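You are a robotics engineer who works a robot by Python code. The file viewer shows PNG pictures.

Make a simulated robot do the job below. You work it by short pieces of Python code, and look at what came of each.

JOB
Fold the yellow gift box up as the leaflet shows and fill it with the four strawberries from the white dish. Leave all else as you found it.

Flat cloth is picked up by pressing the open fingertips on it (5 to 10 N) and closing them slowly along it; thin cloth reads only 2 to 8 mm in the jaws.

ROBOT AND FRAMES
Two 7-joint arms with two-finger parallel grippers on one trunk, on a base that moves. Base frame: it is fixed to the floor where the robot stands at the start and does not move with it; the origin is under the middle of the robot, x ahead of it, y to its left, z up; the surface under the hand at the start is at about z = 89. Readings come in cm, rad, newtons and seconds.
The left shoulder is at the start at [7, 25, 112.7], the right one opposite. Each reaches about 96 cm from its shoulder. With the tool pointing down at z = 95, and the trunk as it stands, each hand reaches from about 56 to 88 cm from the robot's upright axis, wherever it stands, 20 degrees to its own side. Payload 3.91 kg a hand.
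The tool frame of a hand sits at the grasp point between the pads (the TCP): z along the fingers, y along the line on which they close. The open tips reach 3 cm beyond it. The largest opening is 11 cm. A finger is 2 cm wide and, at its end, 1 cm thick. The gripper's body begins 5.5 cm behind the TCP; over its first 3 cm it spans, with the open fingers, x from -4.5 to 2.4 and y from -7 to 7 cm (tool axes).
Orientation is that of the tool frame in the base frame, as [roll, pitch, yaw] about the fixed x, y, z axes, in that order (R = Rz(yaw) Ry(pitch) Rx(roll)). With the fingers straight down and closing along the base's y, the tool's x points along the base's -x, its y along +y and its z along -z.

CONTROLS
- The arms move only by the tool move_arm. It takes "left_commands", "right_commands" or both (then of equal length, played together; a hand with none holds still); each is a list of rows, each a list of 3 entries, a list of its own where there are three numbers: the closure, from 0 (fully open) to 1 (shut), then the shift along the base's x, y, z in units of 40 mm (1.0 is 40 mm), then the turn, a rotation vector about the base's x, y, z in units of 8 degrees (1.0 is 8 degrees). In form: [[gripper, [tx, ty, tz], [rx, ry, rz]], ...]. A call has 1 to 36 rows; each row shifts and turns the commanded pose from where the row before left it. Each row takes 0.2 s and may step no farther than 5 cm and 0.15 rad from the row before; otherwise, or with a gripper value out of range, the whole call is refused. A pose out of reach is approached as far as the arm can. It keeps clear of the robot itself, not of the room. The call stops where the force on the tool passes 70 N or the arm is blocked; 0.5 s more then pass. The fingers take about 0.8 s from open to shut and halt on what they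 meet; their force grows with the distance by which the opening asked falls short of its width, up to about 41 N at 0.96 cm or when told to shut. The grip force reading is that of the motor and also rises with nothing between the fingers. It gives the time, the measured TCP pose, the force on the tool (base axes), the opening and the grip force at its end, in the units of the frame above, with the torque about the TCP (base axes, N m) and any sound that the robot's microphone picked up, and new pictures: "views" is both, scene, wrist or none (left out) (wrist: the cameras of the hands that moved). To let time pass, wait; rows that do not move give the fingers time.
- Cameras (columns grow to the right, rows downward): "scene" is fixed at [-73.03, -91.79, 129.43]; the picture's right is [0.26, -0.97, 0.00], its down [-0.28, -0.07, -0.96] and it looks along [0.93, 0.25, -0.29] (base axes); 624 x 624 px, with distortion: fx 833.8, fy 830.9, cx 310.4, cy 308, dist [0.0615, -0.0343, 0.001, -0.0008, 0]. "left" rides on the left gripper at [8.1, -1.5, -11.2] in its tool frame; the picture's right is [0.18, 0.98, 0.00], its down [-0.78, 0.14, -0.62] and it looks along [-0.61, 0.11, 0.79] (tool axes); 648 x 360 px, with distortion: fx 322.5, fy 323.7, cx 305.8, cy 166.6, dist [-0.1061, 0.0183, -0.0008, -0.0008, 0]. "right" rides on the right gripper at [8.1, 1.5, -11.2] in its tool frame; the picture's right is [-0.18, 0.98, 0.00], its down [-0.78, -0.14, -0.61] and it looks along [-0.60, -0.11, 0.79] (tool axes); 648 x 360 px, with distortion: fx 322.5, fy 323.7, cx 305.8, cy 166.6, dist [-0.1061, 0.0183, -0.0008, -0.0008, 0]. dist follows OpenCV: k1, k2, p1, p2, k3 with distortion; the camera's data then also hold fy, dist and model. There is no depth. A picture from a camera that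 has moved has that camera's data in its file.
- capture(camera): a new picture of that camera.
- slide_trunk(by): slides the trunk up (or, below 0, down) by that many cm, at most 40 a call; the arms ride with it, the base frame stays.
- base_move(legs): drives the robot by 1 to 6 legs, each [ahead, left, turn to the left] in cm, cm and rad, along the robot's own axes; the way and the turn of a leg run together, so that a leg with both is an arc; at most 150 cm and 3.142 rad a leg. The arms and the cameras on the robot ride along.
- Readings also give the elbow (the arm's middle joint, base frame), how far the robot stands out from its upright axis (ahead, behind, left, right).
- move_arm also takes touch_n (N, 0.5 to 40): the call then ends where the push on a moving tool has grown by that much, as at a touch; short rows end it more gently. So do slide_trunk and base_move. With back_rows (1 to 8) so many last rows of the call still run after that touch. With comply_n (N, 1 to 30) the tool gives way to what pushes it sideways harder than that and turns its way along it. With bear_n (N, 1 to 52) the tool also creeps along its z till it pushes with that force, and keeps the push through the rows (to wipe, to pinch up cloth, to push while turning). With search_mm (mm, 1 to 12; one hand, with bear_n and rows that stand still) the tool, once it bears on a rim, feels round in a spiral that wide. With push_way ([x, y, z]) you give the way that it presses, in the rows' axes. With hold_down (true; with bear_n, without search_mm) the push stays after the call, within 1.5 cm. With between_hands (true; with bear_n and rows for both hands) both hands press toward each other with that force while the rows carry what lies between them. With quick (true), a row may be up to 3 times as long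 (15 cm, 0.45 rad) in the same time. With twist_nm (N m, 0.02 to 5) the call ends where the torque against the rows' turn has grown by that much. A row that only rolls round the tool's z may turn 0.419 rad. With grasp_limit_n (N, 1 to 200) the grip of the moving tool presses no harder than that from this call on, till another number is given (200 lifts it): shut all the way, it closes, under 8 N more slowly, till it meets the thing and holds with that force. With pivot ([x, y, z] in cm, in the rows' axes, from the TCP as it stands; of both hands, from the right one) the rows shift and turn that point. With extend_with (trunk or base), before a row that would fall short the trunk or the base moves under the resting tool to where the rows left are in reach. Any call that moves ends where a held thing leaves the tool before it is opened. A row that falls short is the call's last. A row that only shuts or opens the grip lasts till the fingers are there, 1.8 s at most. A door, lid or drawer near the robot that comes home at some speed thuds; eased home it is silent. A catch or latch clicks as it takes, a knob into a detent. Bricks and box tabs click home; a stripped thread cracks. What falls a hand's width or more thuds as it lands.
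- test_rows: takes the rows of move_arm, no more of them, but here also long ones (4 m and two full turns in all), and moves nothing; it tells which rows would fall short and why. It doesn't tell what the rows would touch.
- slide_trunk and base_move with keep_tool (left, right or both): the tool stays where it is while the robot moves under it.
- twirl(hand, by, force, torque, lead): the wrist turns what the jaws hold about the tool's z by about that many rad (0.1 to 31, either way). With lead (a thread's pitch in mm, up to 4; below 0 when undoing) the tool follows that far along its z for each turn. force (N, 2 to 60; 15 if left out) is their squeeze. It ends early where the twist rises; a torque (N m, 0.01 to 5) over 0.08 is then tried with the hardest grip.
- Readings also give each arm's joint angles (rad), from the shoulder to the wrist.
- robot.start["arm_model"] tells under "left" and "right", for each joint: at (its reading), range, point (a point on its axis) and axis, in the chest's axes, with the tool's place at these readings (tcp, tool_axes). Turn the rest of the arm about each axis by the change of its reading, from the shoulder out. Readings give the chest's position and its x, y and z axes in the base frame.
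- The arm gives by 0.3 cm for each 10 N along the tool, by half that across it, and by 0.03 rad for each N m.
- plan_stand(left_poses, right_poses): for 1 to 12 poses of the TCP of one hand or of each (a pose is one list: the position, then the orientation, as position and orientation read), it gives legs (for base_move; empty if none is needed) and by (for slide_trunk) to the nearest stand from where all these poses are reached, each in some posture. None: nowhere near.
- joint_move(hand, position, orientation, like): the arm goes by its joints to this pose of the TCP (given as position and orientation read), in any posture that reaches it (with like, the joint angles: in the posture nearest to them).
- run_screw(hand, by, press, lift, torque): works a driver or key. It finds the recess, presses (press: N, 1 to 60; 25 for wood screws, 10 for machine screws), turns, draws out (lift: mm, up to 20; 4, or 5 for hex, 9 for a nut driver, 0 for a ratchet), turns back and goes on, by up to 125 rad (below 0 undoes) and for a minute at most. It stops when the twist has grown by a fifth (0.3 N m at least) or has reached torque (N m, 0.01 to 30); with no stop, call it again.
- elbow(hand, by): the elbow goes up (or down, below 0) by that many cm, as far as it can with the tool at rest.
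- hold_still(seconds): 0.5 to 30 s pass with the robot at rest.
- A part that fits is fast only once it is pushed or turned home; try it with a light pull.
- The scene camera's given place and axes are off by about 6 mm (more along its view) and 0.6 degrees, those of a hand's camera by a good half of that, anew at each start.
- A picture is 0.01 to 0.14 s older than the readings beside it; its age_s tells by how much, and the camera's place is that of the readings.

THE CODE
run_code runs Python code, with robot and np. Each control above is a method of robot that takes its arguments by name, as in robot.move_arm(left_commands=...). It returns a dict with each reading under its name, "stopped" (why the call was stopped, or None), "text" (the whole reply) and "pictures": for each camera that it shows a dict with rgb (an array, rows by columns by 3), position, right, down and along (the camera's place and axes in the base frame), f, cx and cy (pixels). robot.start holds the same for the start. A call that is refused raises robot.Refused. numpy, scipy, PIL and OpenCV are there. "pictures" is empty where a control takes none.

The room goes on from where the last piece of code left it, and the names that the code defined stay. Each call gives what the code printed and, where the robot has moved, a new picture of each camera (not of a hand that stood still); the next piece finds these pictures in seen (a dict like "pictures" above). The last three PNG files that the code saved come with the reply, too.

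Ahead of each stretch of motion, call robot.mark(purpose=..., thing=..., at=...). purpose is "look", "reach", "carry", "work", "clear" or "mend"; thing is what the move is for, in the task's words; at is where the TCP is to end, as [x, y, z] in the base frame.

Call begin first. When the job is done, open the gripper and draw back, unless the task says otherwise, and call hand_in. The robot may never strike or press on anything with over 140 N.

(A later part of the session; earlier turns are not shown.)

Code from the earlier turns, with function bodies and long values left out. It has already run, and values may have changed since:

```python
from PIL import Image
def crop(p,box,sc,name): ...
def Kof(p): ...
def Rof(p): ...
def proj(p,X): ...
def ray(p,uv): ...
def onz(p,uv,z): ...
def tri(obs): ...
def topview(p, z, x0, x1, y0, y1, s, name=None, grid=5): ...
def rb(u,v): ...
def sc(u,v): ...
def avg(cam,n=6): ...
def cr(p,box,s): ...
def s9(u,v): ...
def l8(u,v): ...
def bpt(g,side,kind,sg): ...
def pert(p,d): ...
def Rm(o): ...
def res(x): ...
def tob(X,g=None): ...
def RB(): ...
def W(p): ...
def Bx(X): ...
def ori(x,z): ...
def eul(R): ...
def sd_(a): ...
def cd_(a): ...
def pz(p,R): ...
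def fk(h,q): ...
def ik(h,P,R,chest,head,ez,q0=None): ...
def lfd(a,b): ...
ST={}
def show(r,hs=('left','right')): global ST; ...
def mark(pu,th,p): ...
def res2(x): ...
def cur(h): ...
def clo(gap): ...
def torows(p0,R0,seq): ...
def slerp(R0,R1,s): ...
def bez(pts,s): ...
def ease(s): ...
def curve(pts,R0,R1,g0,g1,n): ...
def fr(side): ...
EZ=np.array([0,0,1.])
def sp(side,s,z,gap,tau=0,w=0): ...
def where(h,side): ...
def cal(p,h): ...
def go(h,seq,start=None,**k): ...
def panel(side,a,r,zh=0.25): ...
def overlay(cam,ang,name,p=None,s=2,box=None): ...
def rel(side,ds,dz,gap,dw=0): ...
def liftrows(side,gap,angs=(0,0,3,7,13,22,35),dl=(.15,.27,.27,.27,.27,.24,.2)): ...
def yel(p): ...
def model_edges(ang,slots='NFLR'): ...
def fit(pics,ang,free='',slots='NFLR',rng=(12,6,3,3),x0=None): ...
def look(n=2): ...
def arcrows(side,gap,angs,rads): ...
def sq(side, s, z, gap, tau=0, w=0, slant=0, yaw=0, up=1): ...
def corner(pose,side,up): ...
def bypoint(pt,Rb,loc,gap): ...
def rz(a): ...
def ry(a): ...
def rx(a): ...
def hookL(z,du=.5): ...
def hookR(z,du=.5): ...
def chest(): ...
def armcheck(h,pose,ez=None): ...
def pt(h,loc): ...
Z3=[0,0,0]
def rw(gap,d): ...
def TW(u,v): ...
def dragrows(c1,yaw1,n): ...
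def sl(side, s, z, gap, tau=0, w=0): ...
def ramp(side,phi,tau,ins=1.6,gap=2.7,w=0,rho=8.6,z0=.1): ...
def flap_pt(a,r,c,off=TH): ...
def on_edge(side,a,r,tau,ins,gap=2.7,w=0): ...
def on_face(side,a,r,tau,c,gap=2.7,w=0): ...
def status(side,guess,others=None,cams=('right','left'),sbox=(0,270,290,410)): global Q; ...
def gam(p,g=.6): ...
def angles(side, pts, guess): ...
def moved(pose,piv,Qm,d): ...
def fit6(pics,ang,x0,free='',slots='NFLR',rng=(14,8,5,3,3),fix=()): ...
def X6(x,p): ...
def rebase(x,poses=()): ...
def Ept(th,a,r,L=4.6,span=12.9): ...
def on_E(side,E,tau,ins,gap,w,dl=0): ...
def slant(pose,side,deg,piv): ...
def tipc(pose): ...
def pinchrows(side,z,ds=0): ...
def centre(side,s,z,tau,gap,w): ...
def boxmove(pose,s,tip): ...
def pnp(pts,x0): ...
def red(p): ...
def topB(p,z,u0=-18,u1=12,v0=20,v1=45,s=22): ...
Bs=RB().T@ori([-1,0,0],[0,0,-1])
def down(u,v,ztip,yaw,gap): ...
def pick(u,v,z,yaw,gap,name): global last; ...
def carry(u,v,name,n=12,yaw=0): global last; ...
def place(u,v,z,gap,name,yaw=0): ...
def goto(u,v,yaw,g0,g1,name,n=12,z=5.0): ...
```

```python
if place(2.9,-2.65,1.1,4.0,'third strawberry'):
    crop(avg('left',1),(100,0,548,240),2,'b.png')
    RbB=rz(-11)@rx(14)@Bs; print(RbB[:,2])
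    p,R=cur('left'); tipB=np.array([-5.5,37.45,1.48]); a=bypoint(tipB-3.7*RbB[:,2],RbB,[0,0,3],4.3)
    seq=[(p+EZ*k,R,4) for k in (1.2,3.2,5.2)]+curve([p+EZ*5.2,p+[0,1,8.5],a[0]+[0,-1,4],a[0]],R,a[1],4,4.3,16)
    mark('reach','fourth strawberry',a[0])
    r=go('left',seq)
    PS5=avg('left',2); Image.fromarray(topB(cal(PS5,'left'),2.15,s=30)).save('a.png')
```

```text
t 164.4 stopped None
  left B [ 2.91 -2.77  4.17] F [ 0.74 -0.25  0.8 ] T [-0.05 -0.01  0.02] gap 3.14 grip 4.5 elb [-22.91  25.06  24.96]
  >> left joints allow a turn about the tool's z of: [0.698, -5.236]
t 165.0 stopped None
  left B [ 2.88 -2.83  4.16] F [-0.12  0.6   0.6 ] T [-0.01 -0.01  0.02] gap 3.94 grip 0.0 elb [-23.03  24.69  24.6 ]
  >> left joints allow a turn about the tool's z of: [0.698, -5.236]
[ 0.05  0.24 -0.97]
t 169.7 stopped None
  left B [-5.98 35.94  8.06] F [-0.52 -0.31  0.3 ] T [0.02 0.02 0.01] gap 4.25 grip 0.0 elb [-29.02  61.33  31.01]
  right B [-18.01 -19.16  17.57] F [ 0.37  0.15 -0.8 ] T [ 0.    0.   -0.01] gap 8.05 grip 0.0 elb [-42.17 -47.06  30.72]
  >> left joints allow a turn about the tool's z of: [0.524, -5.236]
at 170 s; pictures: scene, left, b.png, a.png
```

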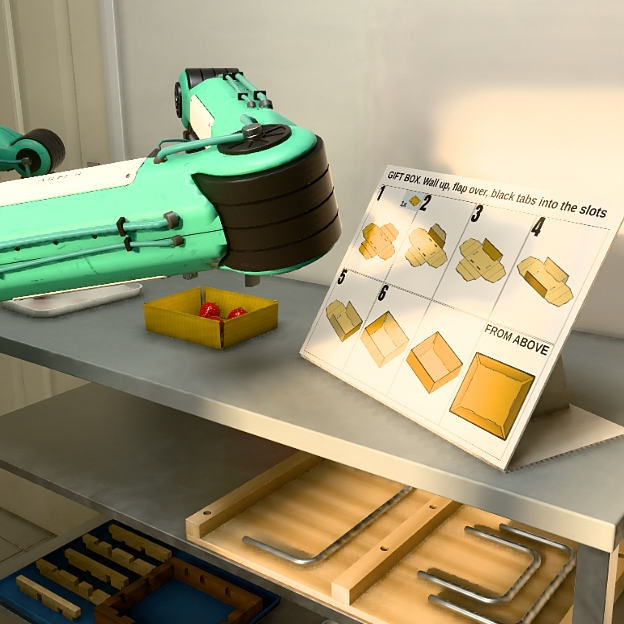

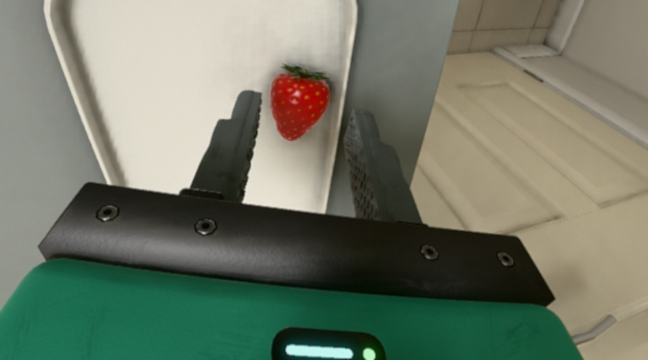

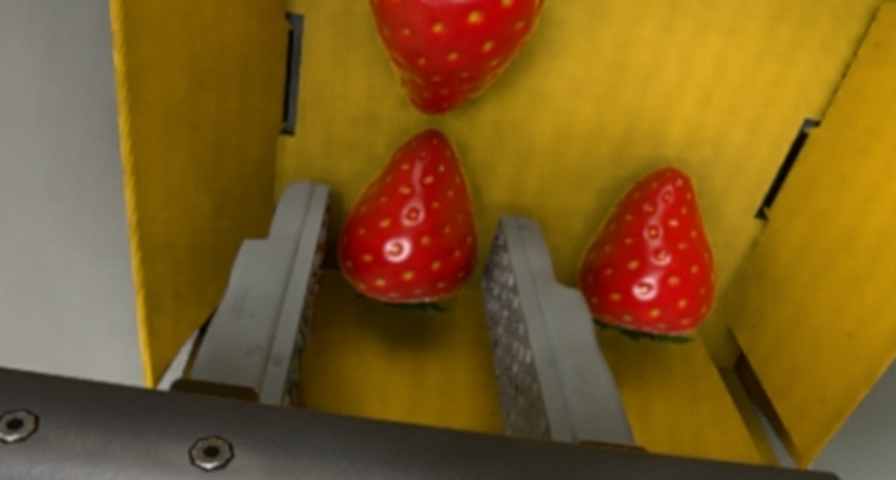

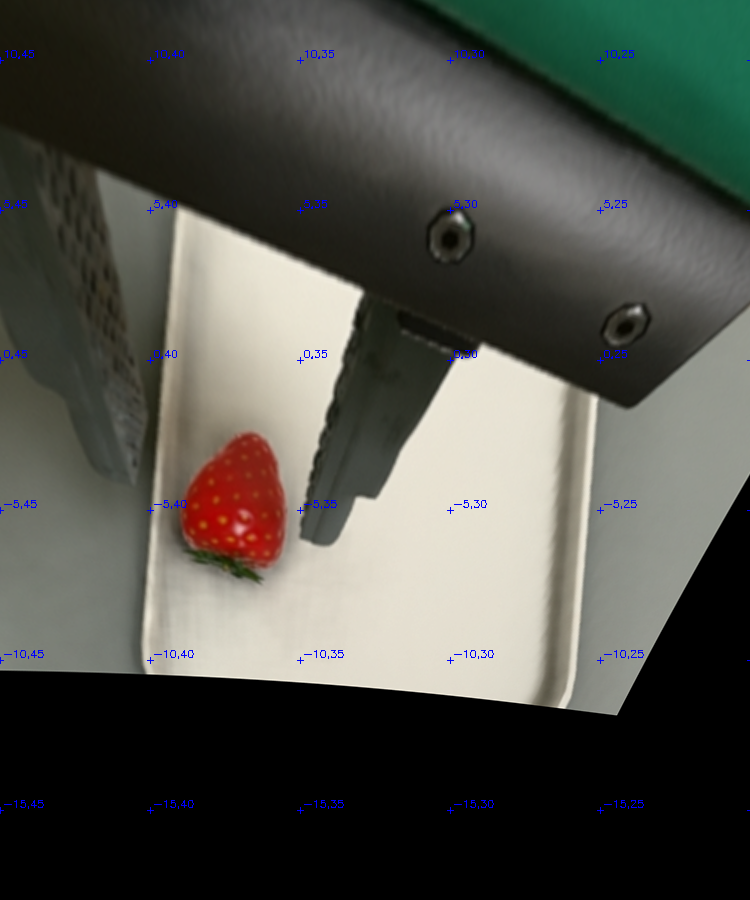

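```python
p,R=cur('left'); a=bypoint([-5.48,37.37,1.48],RbB,[0,0,3],4.3)
mark('reach','fourth strawberry',a[0])
r=robot.move_arm(left_commands=torows(p,R,curve([p,a[0]-2.5*RbB[:,2],a[0]],R,a[1],4.3,4.3,4)),touch_n=3); show(r,['left']); print(pt('left',[0,0,3]))
if pt('left',[0,0,3])[2]<1.8:
    r=robot.move_arm(left_commands=[[1,Z3,Z3]]*2,grasp_limit_n=3); show(r,['left'])
    crop(avg('left',1),(100,0,548,240),2,'b.png')
    if 2.9<ST['left_finger_gap']<3.8:
        carry(-3.0,2.0,'fourth strawberry',15,yaw=-8)
        Image.fromarray(topB(cal(avg('left',1),'left'),1.6,-9,9,-10,10,s=40)).save('c.png')
```

```text
t 171.7 stopped None
  left B [-5.49 36.68  4.52] F [-1.    0.36 -0.7 ] T [-0.04  0.03  0.03] gap 4.25 grip 0.1 elb [-28.69  61.56  29.41]
  >> left joints allow a turn about the tool's z of: [0.524, -5.236]
[-5.35 37.4   1.61]
t 172.9 stopped None
  left B [-5.46 36.71  4.51] F [-0.42  0.8  -0.9 ] T [-0.02 -0.03 -0.01] gap 3.14 grip 4.7 elb [-28.69  61.56  29.41]
  >> left joints allow a turn about the tool's z of: [0.524, -5.236]
t 176.4 stopped None
  left B [-3.17  1.86  9.04] F [-0.02 -0.22 -0.3 ] T [-0.01  0.03  0.01] gap 3.14 grip 4.0 elb [-21.03  34.79  29.67]
  >> left joints allow a turn about the tool's z of: [0.698, -5.236]
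at 176 s; pictures: scene, left, b.png, a.png, c.png
```

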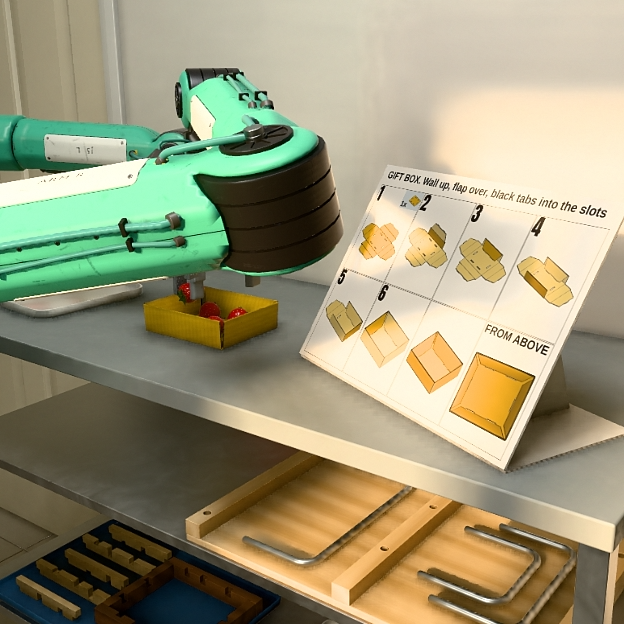

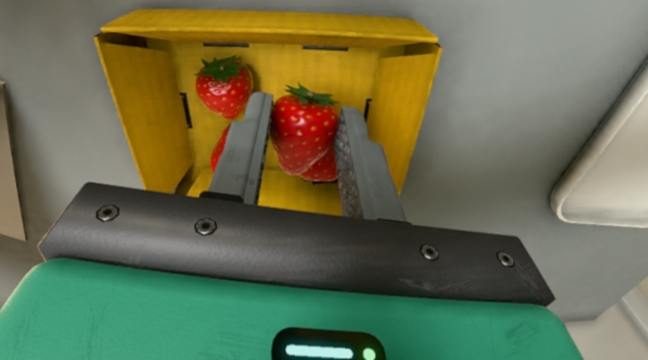

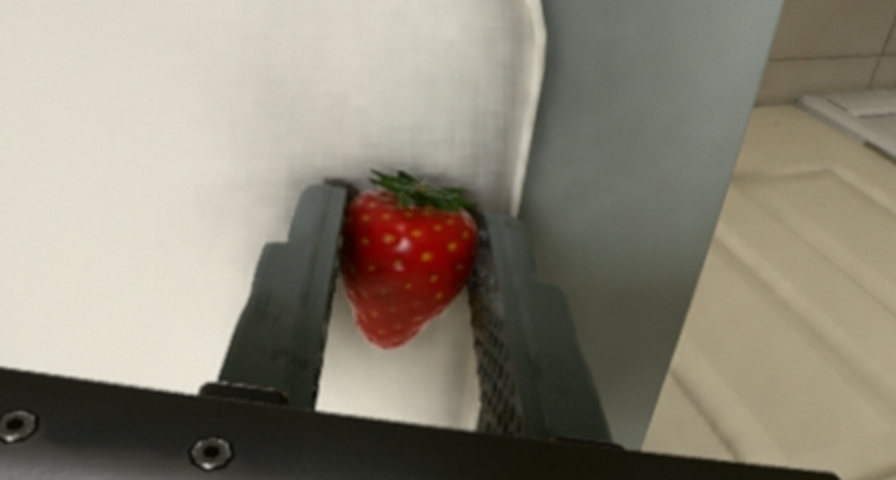

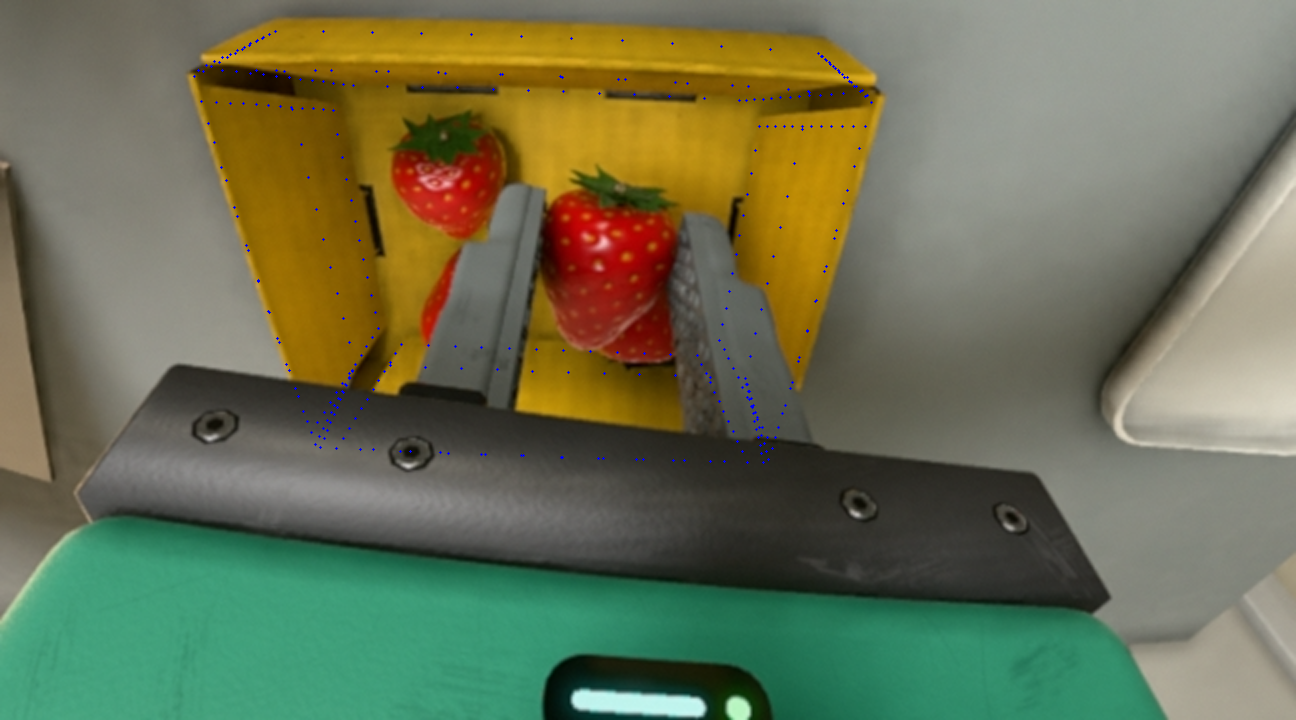

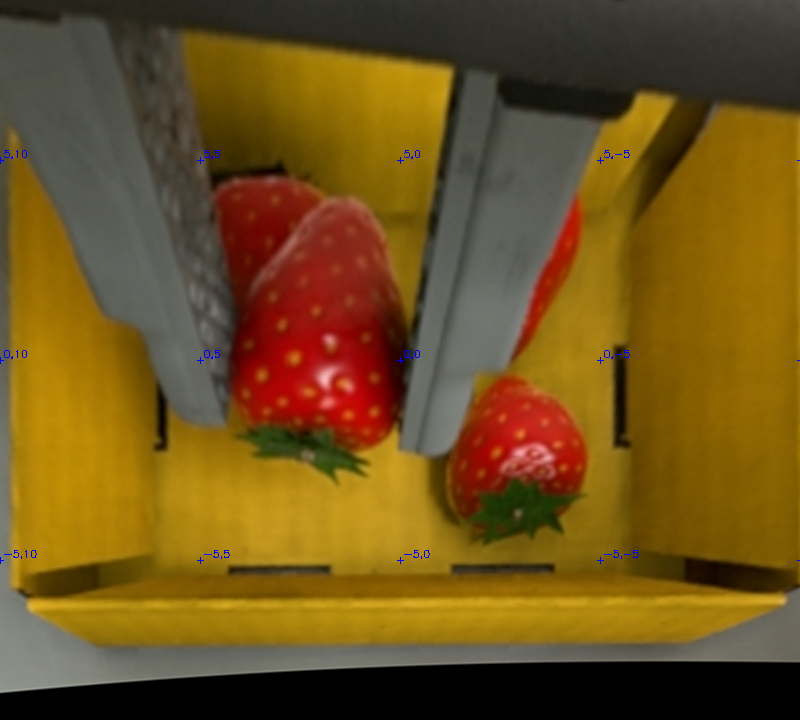

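```python
if place(-3.0,2.05,1.4,3.9,'fourth strawberry',yaw=-8):
    crop(avg('left',1),(60,0,588,240),2,'b.png')
    p,R=cur('left'); a=down(-3,10,20,0,11)
    seq=[(p+EZ*k,R,3.9) for k in (1.2,3.2,5.2)]+curve([p+EZ*5.2,p+EZ*13,a[0]],R,a[1],3.9,11,7)
    mark('clear','filled gift box',a[0])
    r=go('left',seq)
    Q=look(3); crop(Q['left'],(90,0,350,150),5,'a.png'); crop(Q['scene'],(0,250,340,400),4,'c.png')
```

```text
t 179.1 stopped stopped in row 5 (left hand): the force on the tool changed by as much as was asked; the commanded pose now lies on the row's line, as far along as the tool got
  left B [-2.83  1.94  4.34] F [ 0.21  0.3  -0.8 ] T [-0.02  0.03  0.02] gap 3.14 grip 3.7 elb [-20.71  34.88  26.95]
  >> left joints allow a turn about the tool's z of: [0.698, -5.236]
  >> stopped in row 5 (left hand): the force on the tool changed by as much as was asked; the commanded pose now lies on the row's line, as far along as the tool got
t 180.3 stopped None
  left B [-2.78  2.2   4.61] F [ 1.35  0.95 -0.1 ] T [-0.02 -0.02  0.  ] gap 3.86 grip 0.0 elb [-20.84  34.57  26.96]
  >> left joints allow a turn about the tool's z of: [0.698, -5.236]
t 182.8 stopped None
  left B [-2.83 10.07 22.78] F [-0.6  -0.12  0.4 ] T [0.02 0.01 0.  ] gap 11.01 grip 0.1 elb [-22.68  41.57  36.02]
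  right B [-18.01 -19.21  17.56] F [0.62 0.35 0.8 ] T [ 0.02 -0.02  0.02] gap 8.05 grip 0.0 elb [-42.3  -46.83  30.41]
  >> left joints allow a turn about the tool's z of: [0.873, -5.411]
at 183 s; pictures: scene, left, b.png, a.png, c.png
```

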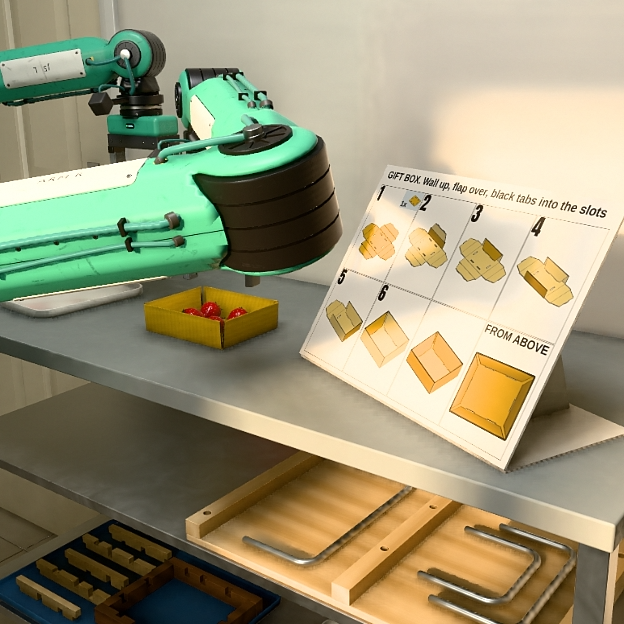

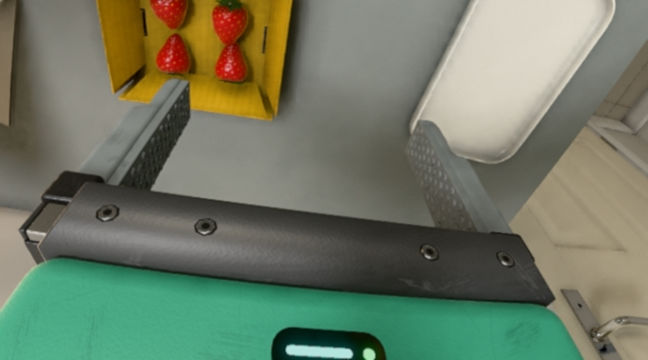

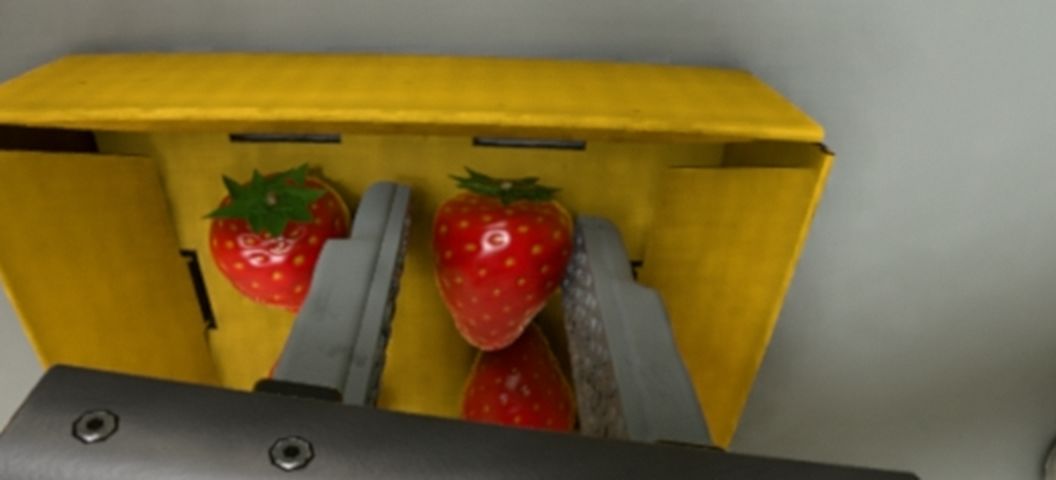

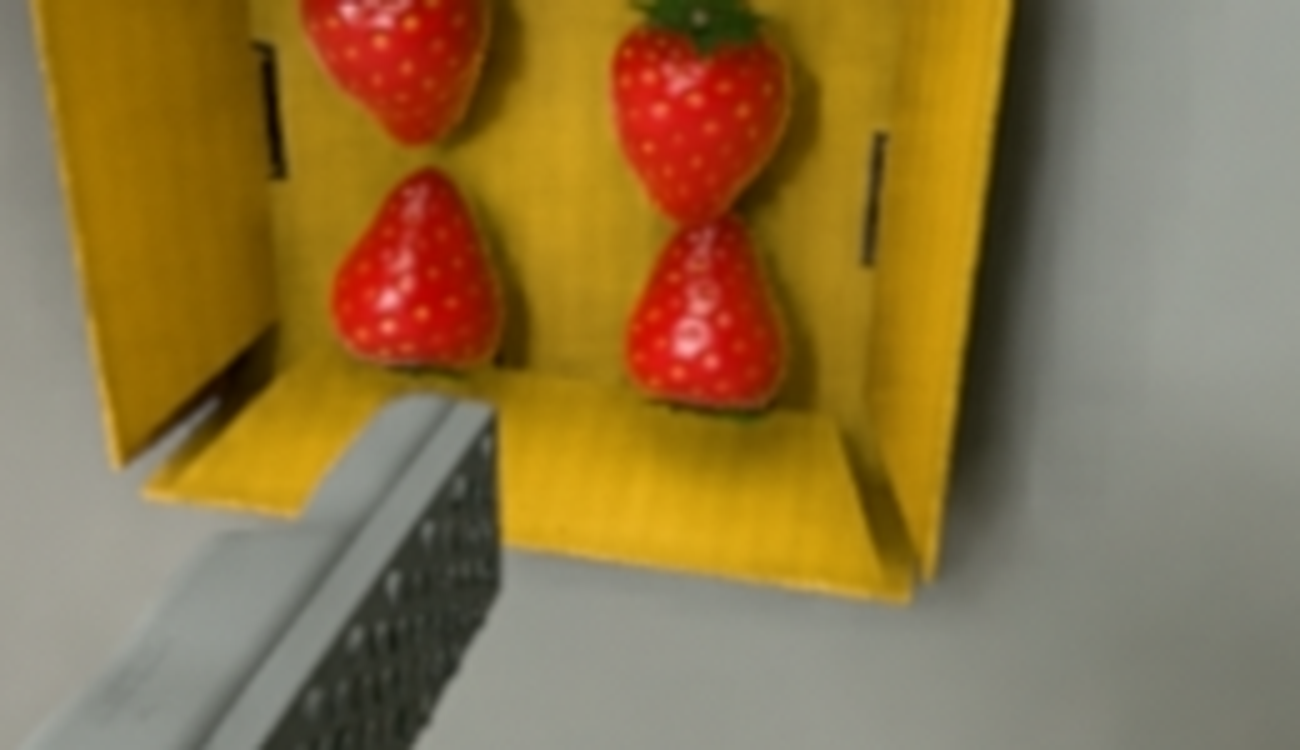

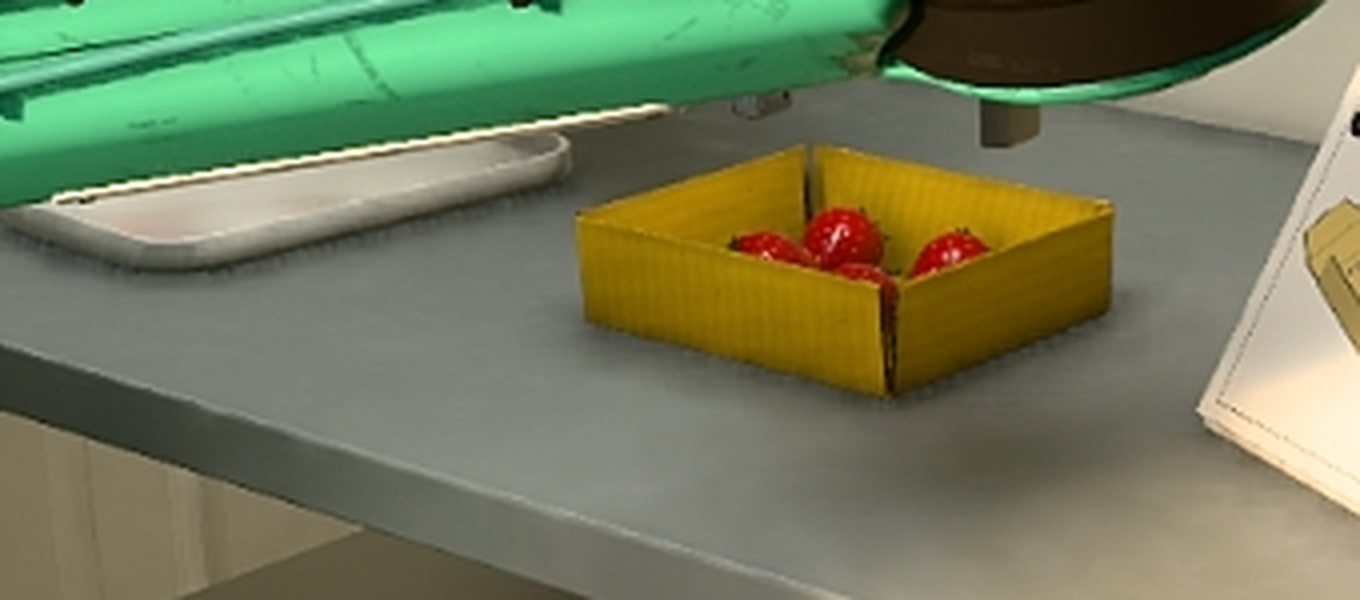

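Request:
hand_in()

```text
Handed in.
```

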